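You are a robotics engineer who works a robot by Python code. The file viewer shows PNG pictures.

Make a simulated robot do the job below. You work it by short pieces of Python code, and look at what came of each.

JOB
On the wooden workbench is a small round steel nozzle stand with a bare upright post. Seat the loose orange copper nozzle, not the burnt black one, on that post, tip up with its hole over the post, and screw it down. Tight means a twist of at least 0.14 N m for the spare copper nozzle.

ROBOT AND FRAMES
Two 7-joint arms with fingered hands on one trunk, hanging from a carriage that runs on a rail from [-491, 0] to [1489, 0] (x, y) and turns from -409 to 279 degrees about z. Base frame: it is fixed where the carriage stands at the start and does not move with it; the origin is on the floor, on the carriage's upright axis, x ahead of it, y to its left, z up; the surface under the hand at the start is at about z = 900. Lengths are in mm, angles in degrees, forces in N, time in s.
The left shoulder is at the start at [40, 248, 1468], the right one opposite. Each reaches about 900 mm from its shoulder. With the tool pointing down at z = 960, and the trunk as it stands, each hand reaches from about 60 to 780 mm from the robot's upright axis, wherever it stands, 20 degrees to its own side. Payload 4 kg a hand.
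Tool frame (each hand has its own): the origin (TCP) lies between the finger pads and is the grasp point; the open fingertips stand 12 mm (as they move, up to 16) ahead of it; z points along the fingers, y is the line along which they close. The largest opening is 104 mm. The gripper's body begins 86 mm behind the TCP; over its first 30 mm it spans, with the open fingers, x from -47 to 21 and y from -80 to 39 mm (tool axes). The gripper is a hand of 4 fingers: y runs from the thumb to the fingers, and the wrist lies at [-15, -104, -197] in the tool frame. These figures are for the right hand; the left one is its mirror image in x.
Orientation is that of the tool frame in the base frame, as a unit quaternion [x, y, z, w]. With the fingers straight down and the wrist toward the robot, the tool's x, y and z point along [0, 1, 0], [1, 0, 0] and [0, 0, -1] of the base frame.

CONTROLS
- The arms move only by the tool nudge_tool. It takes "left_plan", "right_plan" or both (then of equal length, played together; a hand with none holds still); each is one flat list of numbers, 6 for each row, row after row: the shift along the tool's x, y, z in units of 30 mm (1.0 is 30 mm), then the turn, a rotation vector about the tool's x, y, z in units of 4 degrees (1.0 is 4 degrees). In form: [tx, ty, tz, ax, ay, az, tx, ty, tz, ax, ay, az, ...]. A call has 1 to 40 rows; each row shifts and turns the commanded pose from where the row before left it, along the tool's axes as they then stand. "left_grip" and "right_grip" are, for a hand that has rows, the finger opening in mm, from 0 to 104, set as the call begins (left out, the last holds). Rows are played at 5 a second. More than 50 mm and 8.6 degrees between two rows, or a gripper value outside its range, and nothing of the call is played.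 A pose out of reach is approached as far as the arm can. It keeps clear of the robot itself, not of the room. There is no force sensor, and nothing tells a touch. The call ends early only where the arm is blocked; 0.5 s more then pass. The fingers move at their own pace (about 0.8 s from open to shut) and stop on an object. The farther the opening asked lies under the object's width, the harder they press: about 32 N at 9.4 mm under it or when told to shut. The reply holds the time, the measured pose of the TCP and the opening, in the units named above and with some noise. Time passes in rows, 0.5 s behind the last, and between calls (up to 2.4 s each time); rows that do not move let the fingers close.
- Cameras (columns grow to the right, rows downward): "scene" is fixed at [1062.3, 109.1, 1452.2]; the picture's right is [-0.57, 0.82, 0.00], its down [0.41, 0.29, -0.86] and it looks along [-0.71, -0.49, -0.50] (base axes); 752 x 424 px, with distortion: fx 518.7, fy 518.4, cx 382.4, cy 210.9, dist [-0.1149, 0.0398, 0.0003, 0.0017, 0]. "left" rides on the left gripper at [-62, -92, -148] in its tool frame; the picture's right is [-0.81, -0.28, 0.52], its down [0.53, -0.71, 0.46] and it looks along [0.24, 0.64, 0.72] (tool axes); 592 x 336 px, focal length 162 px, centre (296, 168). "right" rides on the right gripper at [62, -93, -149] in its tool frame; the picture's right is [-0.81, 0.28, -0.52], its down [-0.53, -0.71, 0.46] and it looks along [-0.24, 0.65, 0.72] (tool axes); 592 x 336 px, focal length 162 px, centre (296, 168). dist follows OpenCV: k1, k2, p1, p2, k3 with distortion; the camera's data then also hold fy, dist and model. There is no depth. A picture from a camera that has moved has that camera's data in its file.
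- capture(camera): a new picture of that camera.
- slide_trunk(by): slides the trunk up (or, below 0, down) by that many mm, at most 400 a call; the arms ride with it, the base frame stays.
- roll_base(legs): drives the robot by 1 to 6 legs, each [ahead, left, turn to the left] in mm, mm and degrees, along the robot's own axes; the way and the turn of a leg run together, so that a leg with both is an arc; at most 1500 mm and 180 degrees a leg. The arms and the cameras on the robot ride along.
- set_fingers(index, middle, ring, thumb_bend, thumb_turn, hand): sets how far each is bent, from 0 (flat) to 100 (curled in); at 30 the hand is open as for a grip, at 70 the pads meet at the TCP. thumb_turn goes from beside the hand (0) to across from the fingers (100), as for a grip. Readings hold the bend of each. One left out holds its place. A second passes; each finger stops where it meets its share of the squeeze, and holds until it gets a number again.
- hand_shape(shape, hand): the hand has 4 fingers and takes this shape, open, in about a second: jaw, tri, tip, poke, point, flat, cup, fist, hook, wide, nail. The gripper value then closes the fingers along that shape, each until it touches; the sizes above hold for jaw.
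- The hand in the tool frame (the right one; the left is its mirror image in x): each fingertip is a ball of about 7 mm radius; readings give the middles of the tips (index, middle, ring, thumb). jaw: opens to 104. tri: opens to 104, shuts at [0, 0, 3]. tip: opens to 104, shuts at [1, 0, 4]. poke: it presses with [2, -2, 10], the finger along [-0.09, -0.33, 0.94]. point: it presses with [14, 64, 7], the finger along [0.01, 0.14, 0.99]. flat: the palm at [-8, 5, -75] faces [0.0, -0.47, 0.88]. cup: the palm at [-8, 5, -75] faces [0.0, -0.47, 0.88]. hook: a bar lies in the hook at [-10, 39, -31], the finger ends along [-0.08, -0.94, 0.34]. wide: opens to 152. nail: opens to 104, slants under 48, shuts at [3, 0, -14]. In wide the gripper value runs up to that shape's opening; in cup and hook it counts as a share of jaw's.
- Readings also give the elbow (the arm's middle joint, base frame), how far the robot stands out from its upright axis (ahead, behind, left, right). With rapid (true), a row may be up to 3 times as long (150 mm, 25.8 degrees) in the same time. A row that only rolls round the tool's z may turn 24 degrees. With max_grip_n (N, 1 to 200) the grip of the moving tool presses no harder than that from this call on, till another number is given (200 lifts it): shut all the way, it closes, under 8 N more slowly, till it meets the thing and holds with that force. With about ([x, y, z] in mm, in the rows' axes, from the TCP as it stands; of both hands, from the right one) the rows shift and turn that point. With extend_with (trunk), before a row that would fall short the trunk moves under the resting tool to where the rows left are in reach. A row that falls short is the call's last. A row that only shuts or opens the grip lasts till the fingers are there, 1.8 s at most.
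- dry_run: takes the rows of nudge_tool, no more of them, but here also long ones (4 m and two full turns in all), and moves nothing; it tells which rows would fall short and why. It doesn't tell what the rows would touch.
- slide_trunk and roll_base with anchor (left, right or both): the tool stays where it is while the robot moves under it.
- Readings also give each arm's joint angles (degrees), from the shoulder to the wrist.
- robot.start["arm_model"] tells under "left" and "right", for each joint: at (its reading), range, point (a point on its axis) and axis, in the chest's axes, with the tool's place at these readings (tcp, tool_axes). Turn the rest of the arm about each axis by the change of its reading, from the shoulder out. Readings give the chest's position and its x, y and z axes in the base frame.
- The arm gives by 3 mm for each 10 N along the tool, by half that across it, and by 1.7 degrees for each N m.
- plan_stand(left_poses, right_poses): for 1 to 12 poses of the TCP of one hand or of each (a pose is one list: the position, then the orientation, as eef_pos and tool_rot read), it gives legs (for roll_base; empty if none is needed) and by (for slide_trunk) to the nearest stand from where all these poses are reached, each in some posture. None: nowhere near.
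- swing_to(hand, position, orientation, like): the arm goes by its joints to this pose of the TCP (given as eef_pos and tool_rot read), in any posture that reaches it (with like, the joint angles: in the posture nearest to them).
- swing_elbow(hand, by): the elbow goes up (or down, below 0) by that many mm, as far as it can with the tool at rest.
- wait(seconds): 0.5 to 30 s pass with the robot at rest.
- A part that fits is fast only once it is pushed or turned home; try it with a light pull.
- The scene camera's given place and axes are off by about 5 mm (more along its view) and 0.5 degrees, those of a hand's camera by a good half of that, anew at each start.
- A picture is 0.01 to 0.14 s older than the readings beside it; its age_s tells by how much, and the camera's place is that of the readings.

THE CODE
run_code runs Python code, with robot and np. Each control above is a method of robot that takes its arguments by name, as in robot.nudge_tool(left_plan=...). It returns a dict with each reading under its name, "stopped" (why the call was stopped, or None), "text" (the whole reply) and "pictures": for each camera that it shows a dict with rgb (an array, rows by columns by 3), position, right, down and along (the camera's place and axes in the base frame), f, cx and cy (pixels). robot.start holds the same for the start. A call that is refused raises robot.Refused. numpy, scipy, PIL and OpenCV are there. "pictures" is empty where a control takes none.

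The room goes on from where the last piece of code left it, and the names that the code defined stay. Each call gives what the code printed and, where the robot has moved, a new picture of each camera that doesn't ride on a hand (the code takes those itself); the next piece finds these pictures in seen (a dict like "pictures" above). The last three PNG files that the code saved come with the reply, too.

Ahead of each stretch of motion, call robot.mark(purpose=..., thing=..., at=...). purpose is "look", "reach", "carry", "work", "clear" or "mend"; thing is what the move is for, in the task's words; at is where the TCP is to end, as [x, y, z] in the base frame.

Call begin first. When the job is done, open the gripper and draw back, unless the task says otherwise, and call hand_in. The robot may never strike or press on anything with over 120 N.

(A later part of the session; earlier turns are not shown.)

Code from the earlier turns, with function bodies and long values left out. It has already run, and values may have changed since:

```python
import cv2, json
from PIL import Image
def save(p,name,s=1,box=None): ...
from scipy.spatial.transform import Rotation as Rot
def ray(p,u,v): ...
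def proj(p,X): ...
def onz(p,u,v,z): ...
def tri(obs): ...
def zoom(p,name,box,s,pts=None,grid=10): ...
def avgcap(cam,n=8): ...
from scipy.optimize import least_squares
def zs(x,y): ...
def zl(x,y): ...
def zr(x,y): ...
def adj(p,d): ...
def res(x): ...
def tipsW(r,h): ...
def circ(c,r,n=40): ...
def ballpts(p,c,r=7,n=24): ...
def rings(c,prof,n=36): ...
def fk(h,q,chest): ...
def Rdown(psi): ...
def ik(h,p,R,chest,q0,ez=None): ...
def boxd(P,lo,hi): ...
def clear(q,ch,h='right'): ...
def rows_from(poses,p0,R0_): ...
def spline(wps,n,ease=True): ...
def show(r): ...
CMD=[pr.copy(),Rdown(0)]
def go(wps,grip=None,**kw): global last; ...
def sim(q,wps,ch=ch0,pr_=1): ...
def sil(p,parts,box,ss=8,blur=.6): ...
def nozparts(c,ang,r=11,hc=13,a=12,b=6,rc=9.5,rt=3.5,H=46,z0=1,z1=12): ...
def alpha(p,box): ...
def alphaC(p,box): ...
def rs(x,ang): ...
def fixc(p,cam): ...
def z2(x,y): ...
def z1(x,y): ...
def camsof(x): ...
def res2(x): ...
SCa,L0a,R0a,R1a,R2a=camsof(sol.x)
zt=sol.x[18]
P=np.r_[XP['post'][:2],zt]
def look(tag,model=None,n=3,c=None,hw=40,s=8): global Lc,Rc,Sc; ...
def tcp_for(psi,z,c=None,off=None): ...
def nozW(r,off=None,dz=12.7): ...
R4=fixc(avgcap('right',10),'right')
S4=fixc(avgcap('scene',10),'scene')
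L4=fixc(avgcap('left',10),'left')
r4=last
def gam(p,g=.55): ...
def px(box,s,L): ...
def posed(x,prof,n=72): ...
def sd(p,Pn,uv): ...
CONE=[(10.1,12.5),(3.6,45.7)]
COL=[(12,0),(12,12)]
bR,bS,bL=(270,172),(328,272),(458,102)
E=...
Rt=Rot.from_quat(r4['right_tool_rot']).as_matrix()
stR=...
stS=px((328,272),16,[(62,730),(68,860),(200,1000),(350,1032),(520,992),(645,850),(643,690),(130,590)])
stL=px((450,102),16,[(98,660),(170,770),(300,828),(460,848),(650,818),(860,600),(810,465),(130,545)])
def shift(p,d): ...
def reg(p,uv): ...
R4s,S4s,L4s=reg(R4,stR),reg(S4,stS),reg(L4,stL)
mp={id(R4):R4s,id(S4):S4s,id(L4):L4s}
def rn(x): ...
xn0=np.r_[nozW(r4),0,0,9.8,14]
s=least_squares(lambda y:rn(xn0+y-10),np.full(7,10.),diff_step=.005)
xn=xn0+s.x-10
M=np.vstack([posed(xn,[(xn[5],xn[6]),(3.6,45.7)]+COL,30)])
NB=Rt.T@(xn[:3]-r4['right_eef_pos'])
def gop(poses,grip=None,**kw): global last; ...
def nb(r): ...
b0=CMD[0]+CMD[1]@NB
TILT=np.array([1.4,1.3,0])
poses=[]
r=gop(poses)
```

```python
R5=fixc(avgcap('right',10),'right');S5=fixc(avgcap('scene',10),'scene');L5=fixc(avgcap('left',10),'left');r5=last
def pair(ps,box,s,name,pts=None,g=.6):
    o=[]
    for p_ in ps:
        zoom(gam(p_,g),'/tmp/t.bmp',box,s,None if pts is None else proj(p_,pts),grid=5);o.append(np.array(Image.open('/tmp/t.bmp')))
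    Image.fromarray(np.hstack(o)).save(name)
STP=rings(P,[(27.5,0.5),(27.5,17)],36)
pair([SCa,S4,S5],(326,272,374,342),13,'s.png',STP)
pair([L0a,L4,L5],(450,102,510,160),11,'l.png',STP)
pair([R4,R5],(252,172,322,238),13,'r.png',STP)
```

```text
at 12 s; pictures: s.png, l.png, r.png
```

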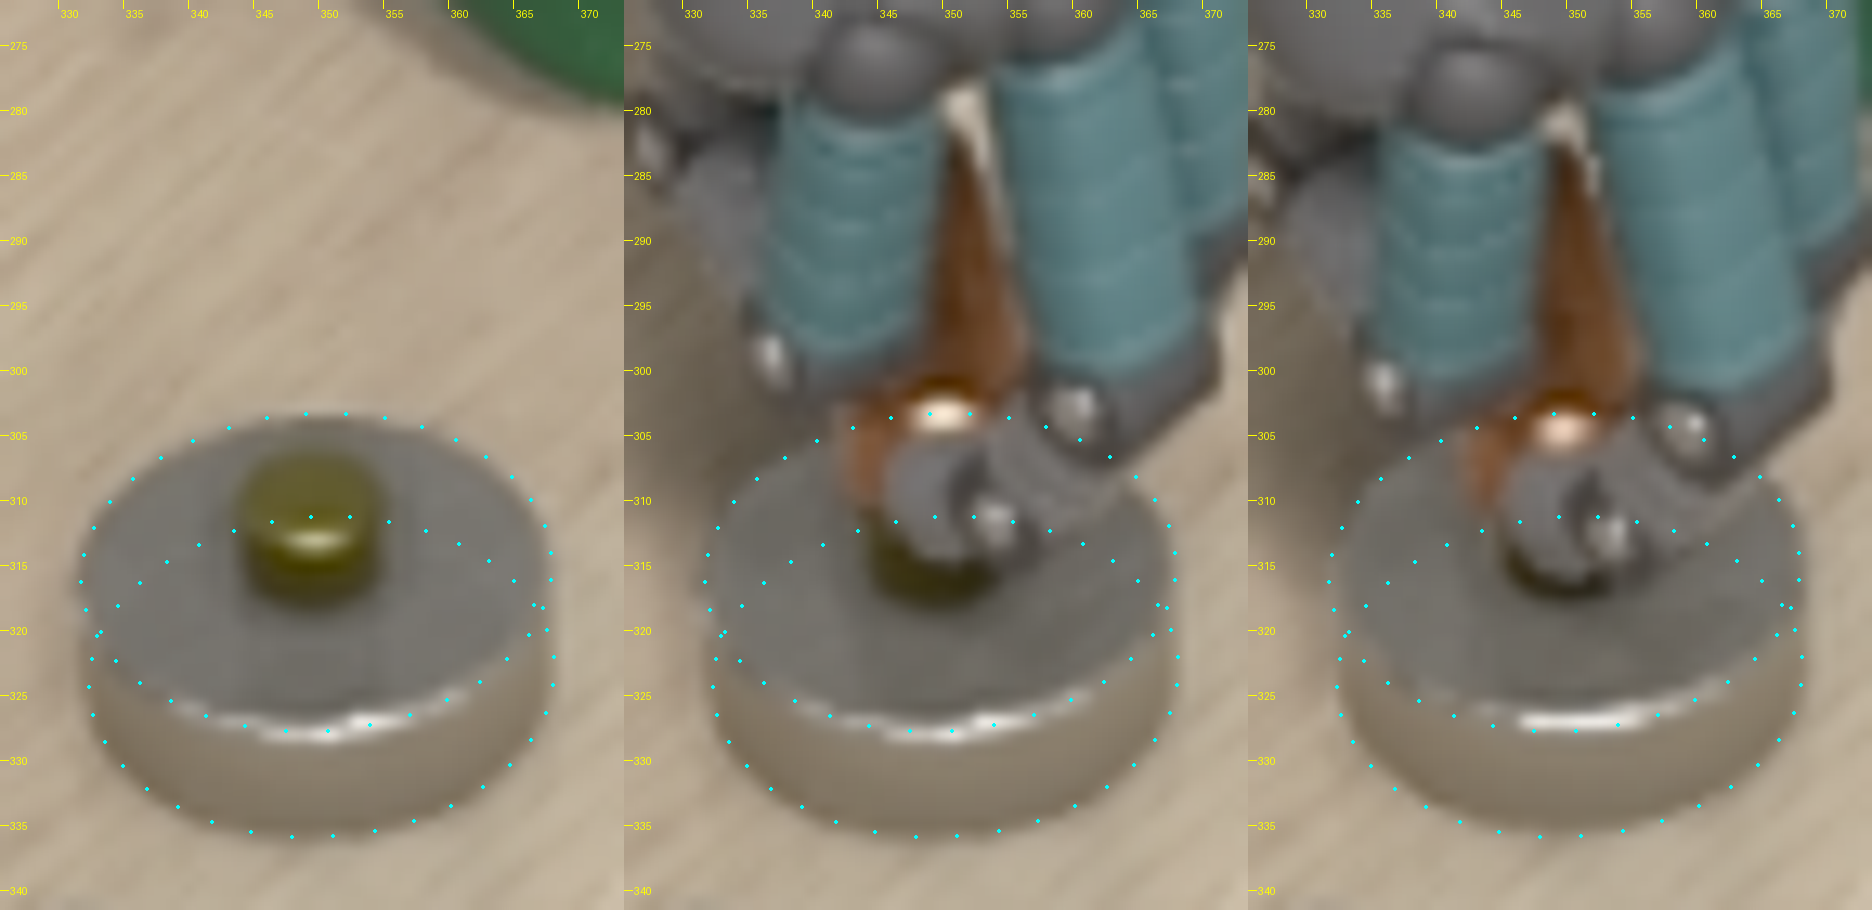

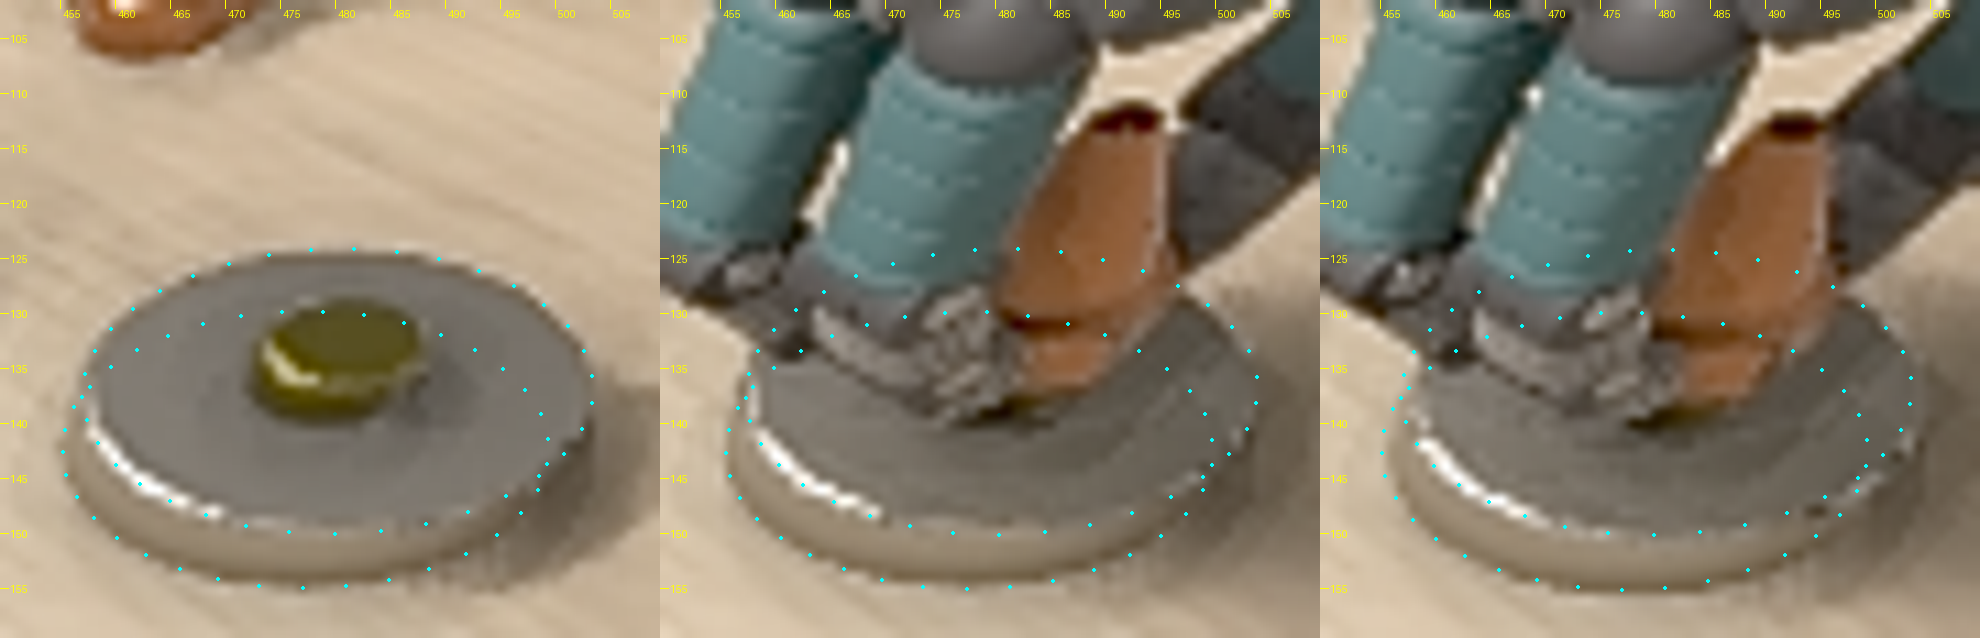

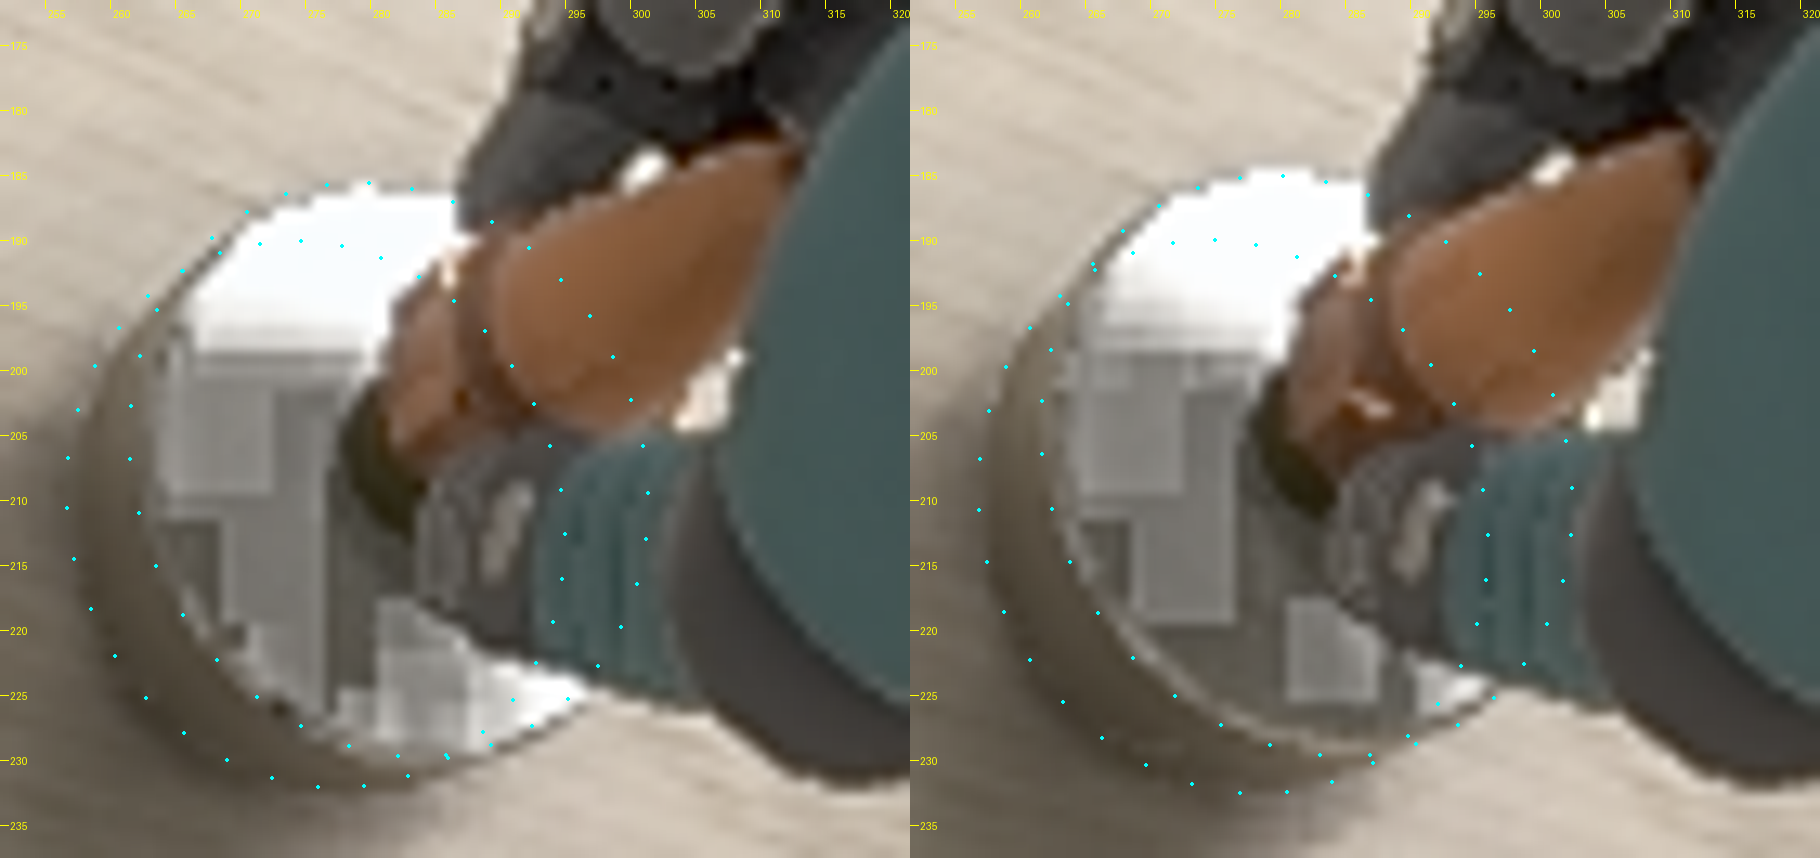

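```python
from scipy.ndimage import map_coordinates
def edgepts(p,Pn,angs,span=2.5):
    uv=proj(p,Pn);hull=cv2.convexHull(uv.astype(np.float32))[:,0].astype(float);c=hull.mean(0)
    g=p['rgbf'];out=[]
    for a in angs:
        d=np.array([np.cos(np.radians(a)),np.sin(np.radians(a))])
        lo,hi=0,80
        for _ in range(25):
            m=(lo+hi)/2
            if cv2.pointPolygonTest(hull.astype(np.float32),tuple(c+m*d),False)>0:lo=m
            else:hi=m
        t=np.arange(lo-span,lo+span,.05);q=c+t[:,None]*d
        v=np.stack([map_coordinates(g[...,k],[q[:,1],q[:,0]],order=3) for k in range(3)],1).sum(1)
        gr=np.gradient(v);i=np.argmax(gr)
        if 5<i<len(t)-5 and gr[i]>.5:out.append(q[i])
    return np.array(out)
STF=rings(P,[(27.5,1),(27.5,16.5)],72)
def fitstand(obs,tilt=False):
    def f(y):
        x=y-10;Pn=posed(np.r_[P+x[:3],x[3:5]],[(27.5,1),(27.5,16.5)])
        return np.r_[np.concatenate([sd(p_,Pn,uv) for p_,uv in obs])/.2,x[3:5]/(3 if tilt else .01)]
    s=least_squares(f,np.full(5,10.),diff_step=.005,loss='soft_l1');return s.x-10,np.sqrt(np.diag(np.linalg.inv(s.jac.T@s.jac))),np.std(s.fun)
aS=list(range(-30,171,8));aL=list(range(95,186,6));aR=list(range(60,240,8))
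for nm,(s_,l_,r_) in dict(before=(S4,L4,R4),after=(S5,L5,R5)).items():
    o=[(s_,edgepts(s_,STF,aS)),(l_,edgepts(l_,STF,aL)),(r_,edgepts(r_,STF,aR))]
    print(nm,[len(x[1]) for x in o],fitstand(o),fitstand(o,True),fitstand(o[:2]),sep='\n  ')
print(L4['position'],L5['position'])
save(S5,'s.png',2)
```

```text
before
  [26, 15, 20]
  (array([ 0.5 , -0.57, -1.53, -0.  , -0.  ]), array([0.12, 0.13, 0.18, 0.01, 0.01]), np.float64(2.387833309366563))
  (array([ 0.84, -0.72, -1.57, -0.85, -1.51]), array([0.19, 0.19, 0.28, 0.93, 0.74]), np.float64(2.4057463470476463))
  (array([ 0.47, -0.05, -1.09, -0.  ,  0.  ]), array([0.19, 0.17, 0.25, 0.01, 0.01]), np.float64(1.7525793860254422))
after
  [26, 16, 21]
  (array([-0.84, -0.2 , -0.93, -0.  , -0.  ]), array([0.11, 0.09, 0.15, 0.01, 0.01]), np.float64(2.4334223604808276))
  (array([-0.54, -0.27, -1.02, -0.33, -1.25]), array([0.21, 0.19, 0.22, 0.89, 0.76]), np.float64(2.3841977224265936))
  (array([-1.21, -0.03, -0.98, -0.  ,  0.  ]), array([0.18, 0.16, 0.24, 0.01, 0.01]), np.float64(1.0135053840141566))
[ 460.78  -45.13 1264.2 ] [ 460.58  -45.33 1264.2 ]
at 12 s; pictures: s.png
```

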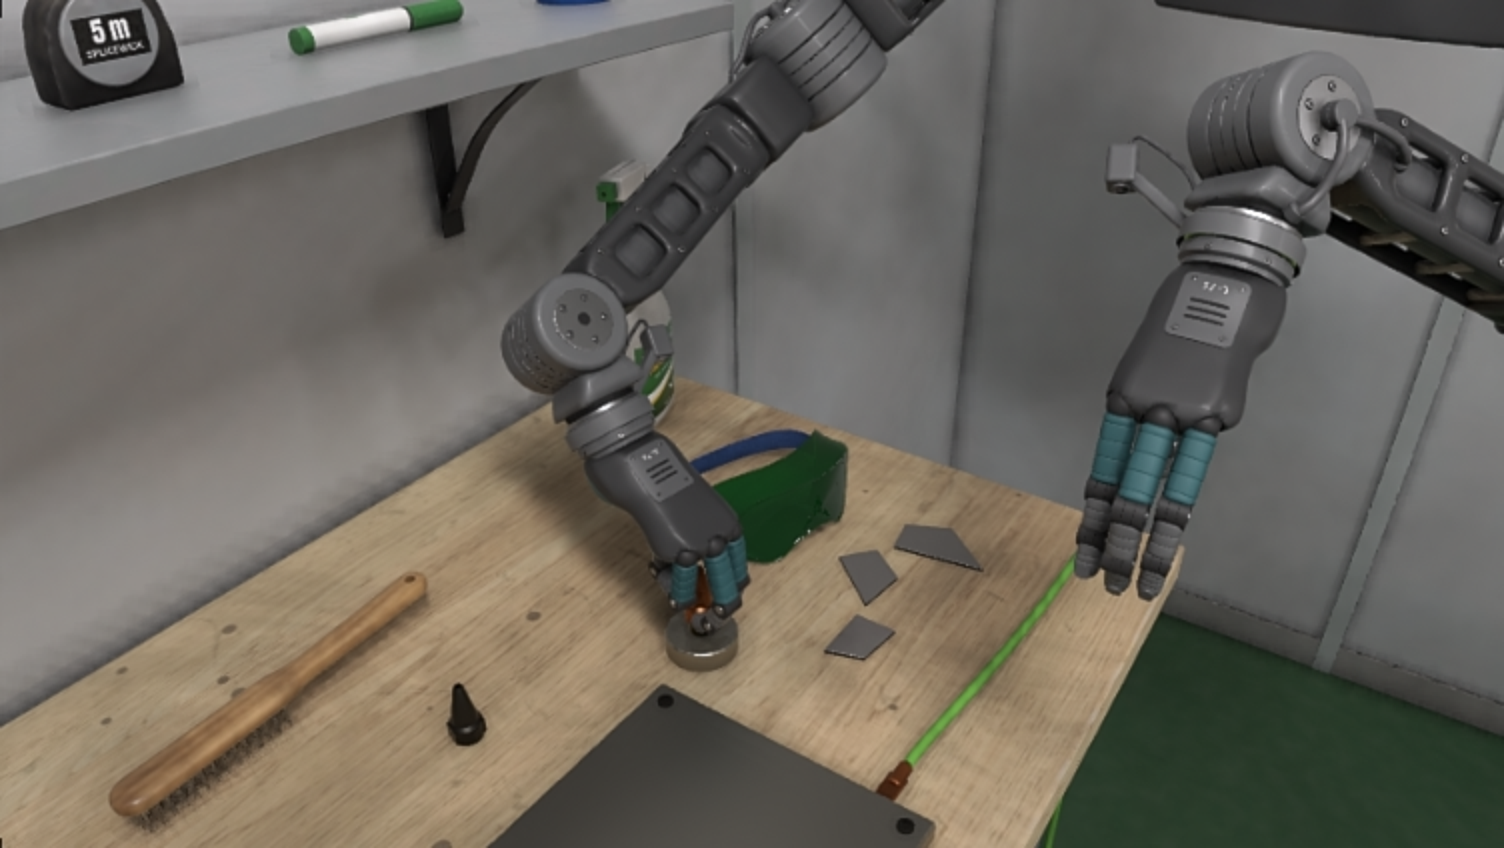

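```python
robot.mark(purpose='work',thing='copper nozzle',at=[594,-266,938])
P=np.array([591.7,-266.6,zt])
b=CMD[0]+CMD[1]@NB;R_=CMD[1]
r=gop([(b+[0,0,-dz]-R_@NB,R_) for dz in (2,4)])
show(r);print('cmd bottom',CMD[0]+CMD[1]@NB,'actual',nb(r))
R6=fixc(avgcap('right',6),'right');S6=fixc(avgcap('scene',6),'scene');L6=fixc(avgcap('left',6),'left');r6=last
STP=rings(P,[(27.5,0.5),(27.5,17)],36)
pair([S5,S6],(326,272,374,342),13,'s.png',STP)
pair([L5,L6],(450,102,510,160),13,'l.png',STP)
pair([R5,R6],(252,172,322,238),13,'r.png',STP)
```

```text
stopped None
time 13.2
right_eef_pos [595.9, -266.1, 942.0]
right_tool_rot [0.086, 0.996, 0.014, -0.012]
right_gripper_width 14.2
right_bend [66.0, 69.0, 100.0, 62.0, 100.0]
right_fingertips [[8.3, 12.8, 3.8], [-7.7, 9.5, 2.7], [-25.0, -5.3, -65.5], [-0.3, -16.7, 2.4]]
right_joint angles [46.6, 26.6, -50.1, 37.6, 94.9, -67.1, -91.6]
right_elbow [273.6, -370.9, 1274.9]
chest position [-1.0, -0.7, 1468.0]
left_eef_pos [550.1, 15.2, 1116.2]
psi 80.11053966013495 z [ -21.5    29.96 -999.32]
cmd bottom [ 591.99 -266.67  924.74] actual [ 593.28 -267.    929.26]
at 13 s; pictures: scene, s.png, l.png, r.png
```

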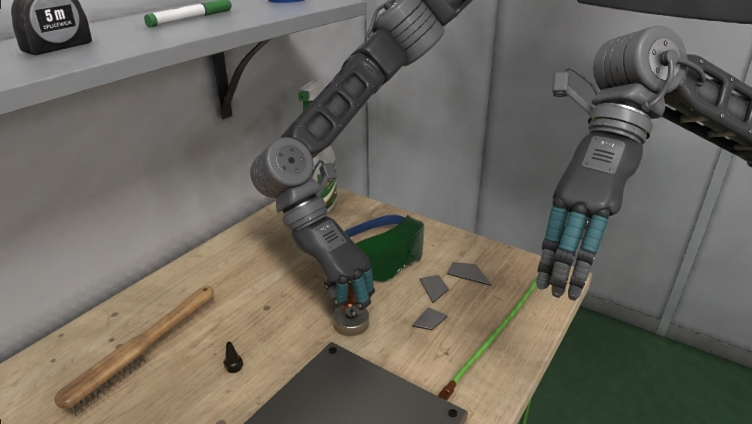

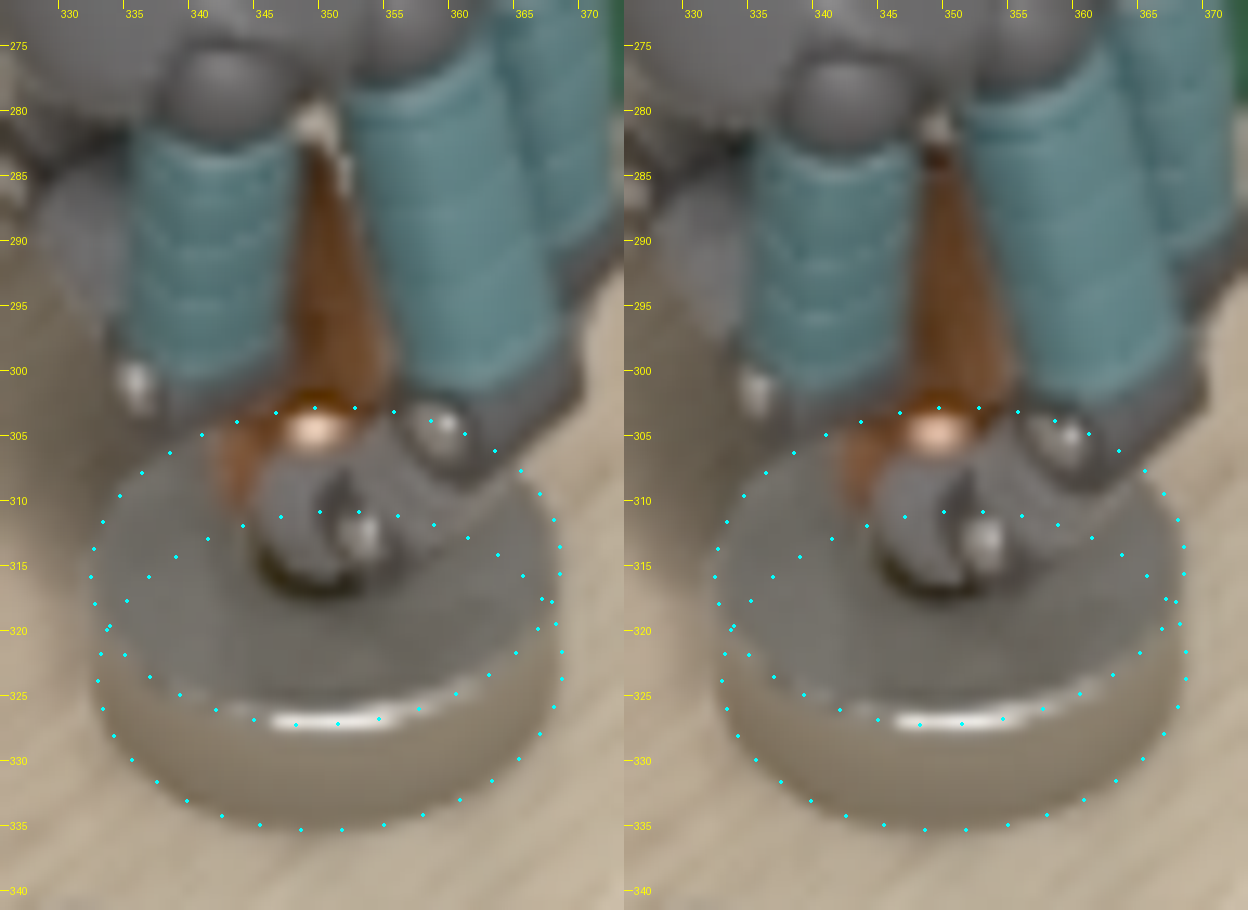

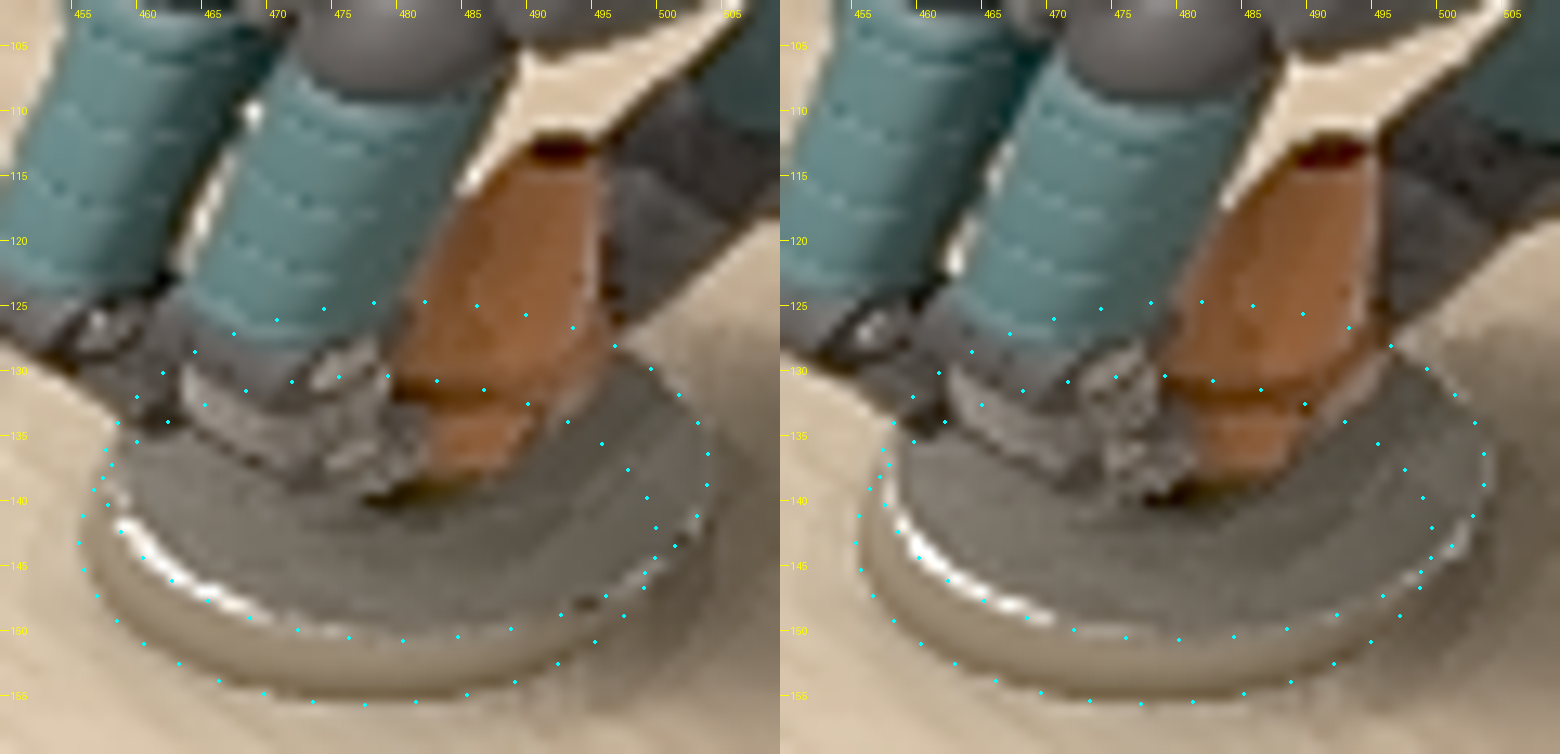

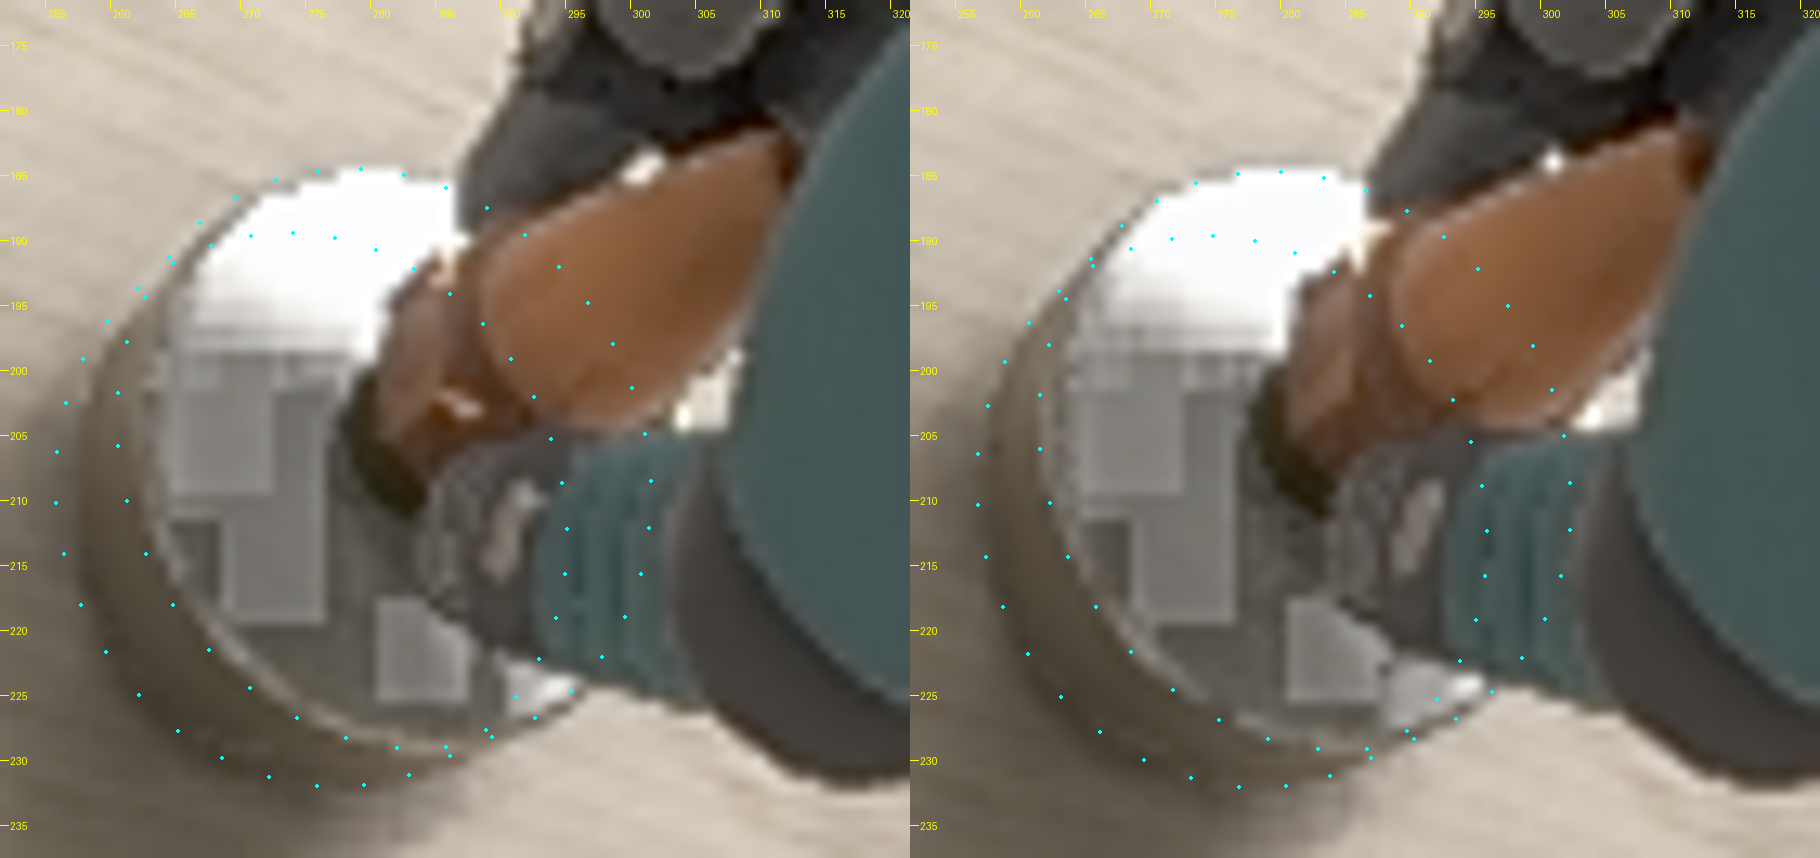

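```python
print('tip',tri([(S6,349.6,283.4),(L6,491.3,113.1),(R6,312,184.5)]))
def turn(dpsi,n,dz=0,**kw):
    b=CMD[0]+CMD[1]@NB;R0_=CMD[1];poses=[]
    for i in range(1,n+1):
        R_=Rot.from_rotvec([0,0,np.radians(dpsi*i/n)]).as_matrix()@R0_
        poses.append((b+[0,0,dz*i/n]-R_@NB,R_))
    return gop(poses,**kw)
r=turn(-85,10)
show(r);print('cmd bottom',CMD[0]+CMD[1]@NB,'actual',nb(r))
R7=fixc(avgcap('right',6),'right');S7=fixc(avgcap('scene',6),'scene');L7=fixc(avgcap('left',6),'left');r7=last
pair([S6,S7],(326,272,374,342),13,'s.png',STP)
pair([L6,L7],(450,102,510,160),13,'l.png',STP)
pair([R6,R7],(252,172,322,238),13,'r.png',STP)
```

```text
tip (array([ 591.84, -265.9 ,  977.  ]), [np.float64(0.15024220859652485), np.float64(0.24123403071315055), np.float64(0.16273205584752995)])
stopped None
time 15.8
right_eef_pos [594.8, -271.1, 941.8]
right_tool_rot [0.738, 0.675, 0.019, -0.001]
right_gripper_width 13.8
right_bend [67.0, 70.0, 100.0, 62.0, 100.0]
right_fingertips [[9.8, 11.1, 2.5], [-8.5, 9.4, 2.5], [-25.0, -5.3, -65.5], [-1.0, -17.0, 1.6]]
right_joint angles [24.3, 36.0, -44.1, 80.7, 17.5, -47.4, 45.9]
right_elbow [173.0, -423.4, 1227.1]
chest position [-0.8, -0.7, 1468.3]
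left_eef_pos [550.4, 15.2, 1116.7]
psi -5.126140271737656 z [  26.68   27.11 -999.28]
cmd bottom [ 591.99 -266.67  924.74] actual [ 593.67 -268.52  929.07]
at 16 s; pictures: scene, s.png, l.png, r.png
```

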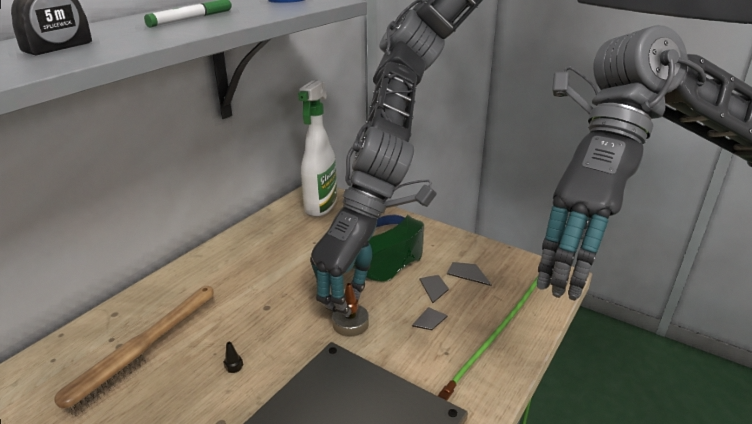

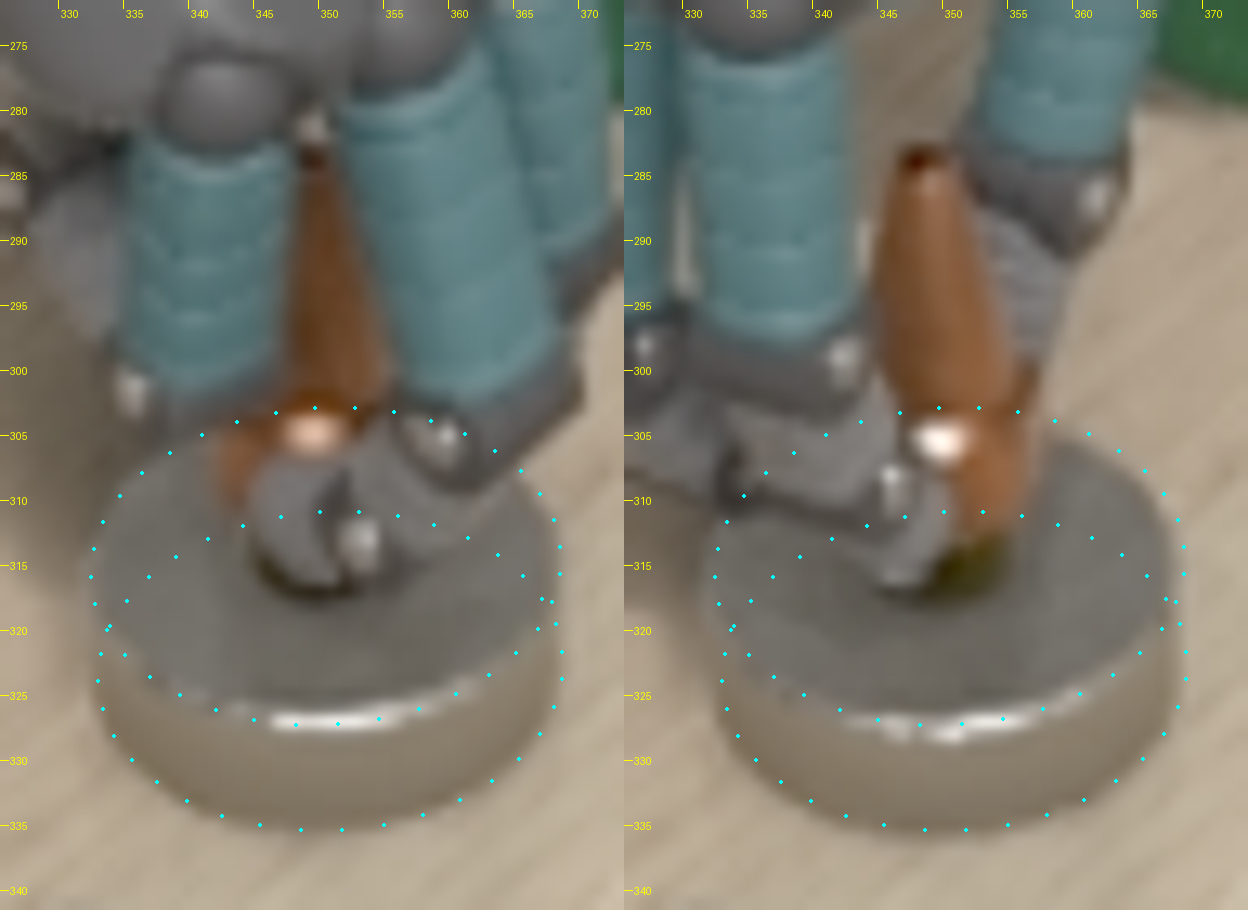

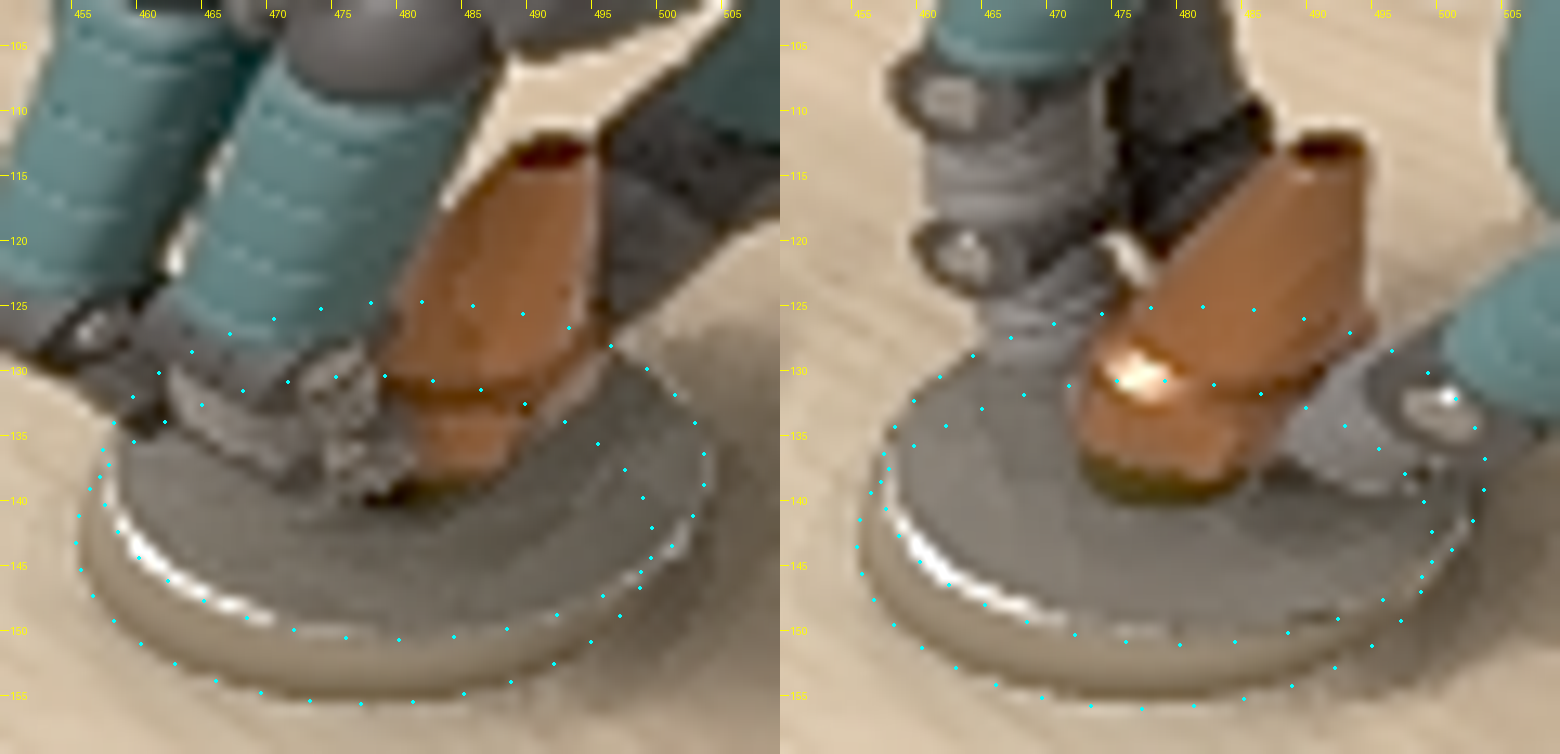

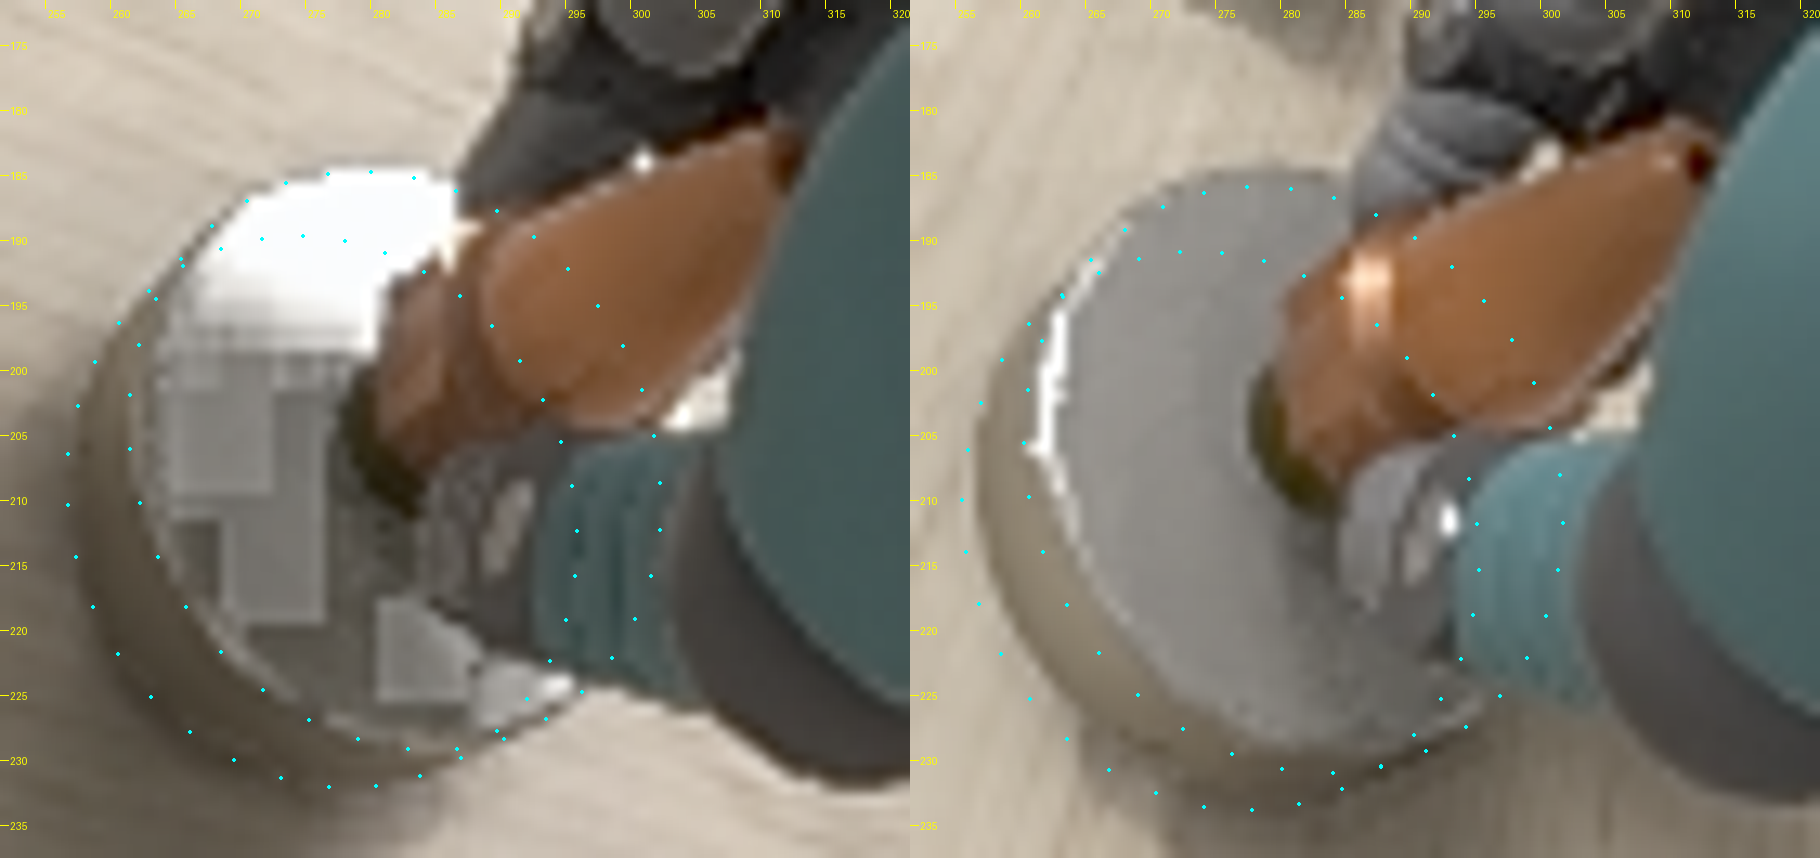

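```python
def darkc(p,u,v,hw=3):
    g=p['rgbf'][...,0]
    for _ in range(3):
        us=u+np.arange(-hw,hw+.01,.25);vs=v+np.arange(-hw*.7,hw*.7+.01,.25);U,V=np.meshgrid(us,vs)
        a=map_coordinates(g,[V,U],order=3);w=np.clip(a.min()+.4*(np.median(a)-a.min())-a,0,None)
        u,v=(w*U).sum()/w.sum(),(w*V).sum()/w.sum()
    return u,v
for nm,s_,l_,r_,g in [('start',SCa,L0a,R2a,[(283.5,318),(469.7,84.3),(290.2,202)]),('6',S6,L6,R6,[(349.6,283.6),(491.3,113.1),(312,184.5)]),('7',S7,L7,R7,[(348.4,283.8),(491.5,112.7),(312.2,184)])]:
    o=[(c,*darkc(c,*q,hw=h)) for c,q,h in zip((s_,l_,r_),g,(2.5,3,1.5))]
    print(nm,[np.round(x[1:],2) for x in o],tri(o),tri(o[:2])[0])
for nm,(s_,l_,r_) in dict(s6=(S6,L6,R6),s7=(S7,L7,R7)).items():
    STF=rings(P,[(27.5,1),(27.5,16.5)],72)
    o=[(s_,edgepts(s_,STF,aS)),(l_,edgepts(l_,STF,aL)),(r_,edgepts(r_,STF,aR))]
    print(nm,fitstand(o)[0],fitstand(o[:2])[0])
zoom(gam(S7),'s.png',(335,278,365,324),26,grid=2)
zoom(gam(SCa),'s0.png',(335,298,365,324),26,grid=2)
```

```text
start [array([283.49, 318.01]), array([469.75,  84.45]), array([290.73, 202.31])] (array([ 677.66, -321.07,  945.05]), [np.float64(0.24115343526204167), np.float64(0.2812573327306787), np.float64(0.49449670746332314)]) [ 677.55 -320.81  944.99]
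6 [array([349.15, 283.68]), array([491.64, 113.23]), array([312.6 , 184.09])] (array([ 592.07, -265.92,  977.04]), [np.float64(0.5007989773122474), np.float64(0.46861639948045275), np.float64(0.46967352308088905)]) [ 591.95 -266.56  976.3 ]
7 [array([347.99, 283.72]), array([491.13, 112.88]), array([312.52, 184.45])] (array([ 593.68, -267.24,  977.09]), [np.float64(0.09904533158936389), np.float64(0.6304045004818377), np.float64(0.656980101177586)]) [ 593.38 -267.35  976.54]
s6 [-0.03 -0.38 -1.36  0.   -0.  ] [ 0.06 -0.33 -1.26  0.    0.  ]
s7 [ 0.61 -1.24 -2.02 -0.    0.  ] [ 0.92 -0.74 -1.56 -0.    0.  ]
at 16 s; pictures: s.png, s0.png
```

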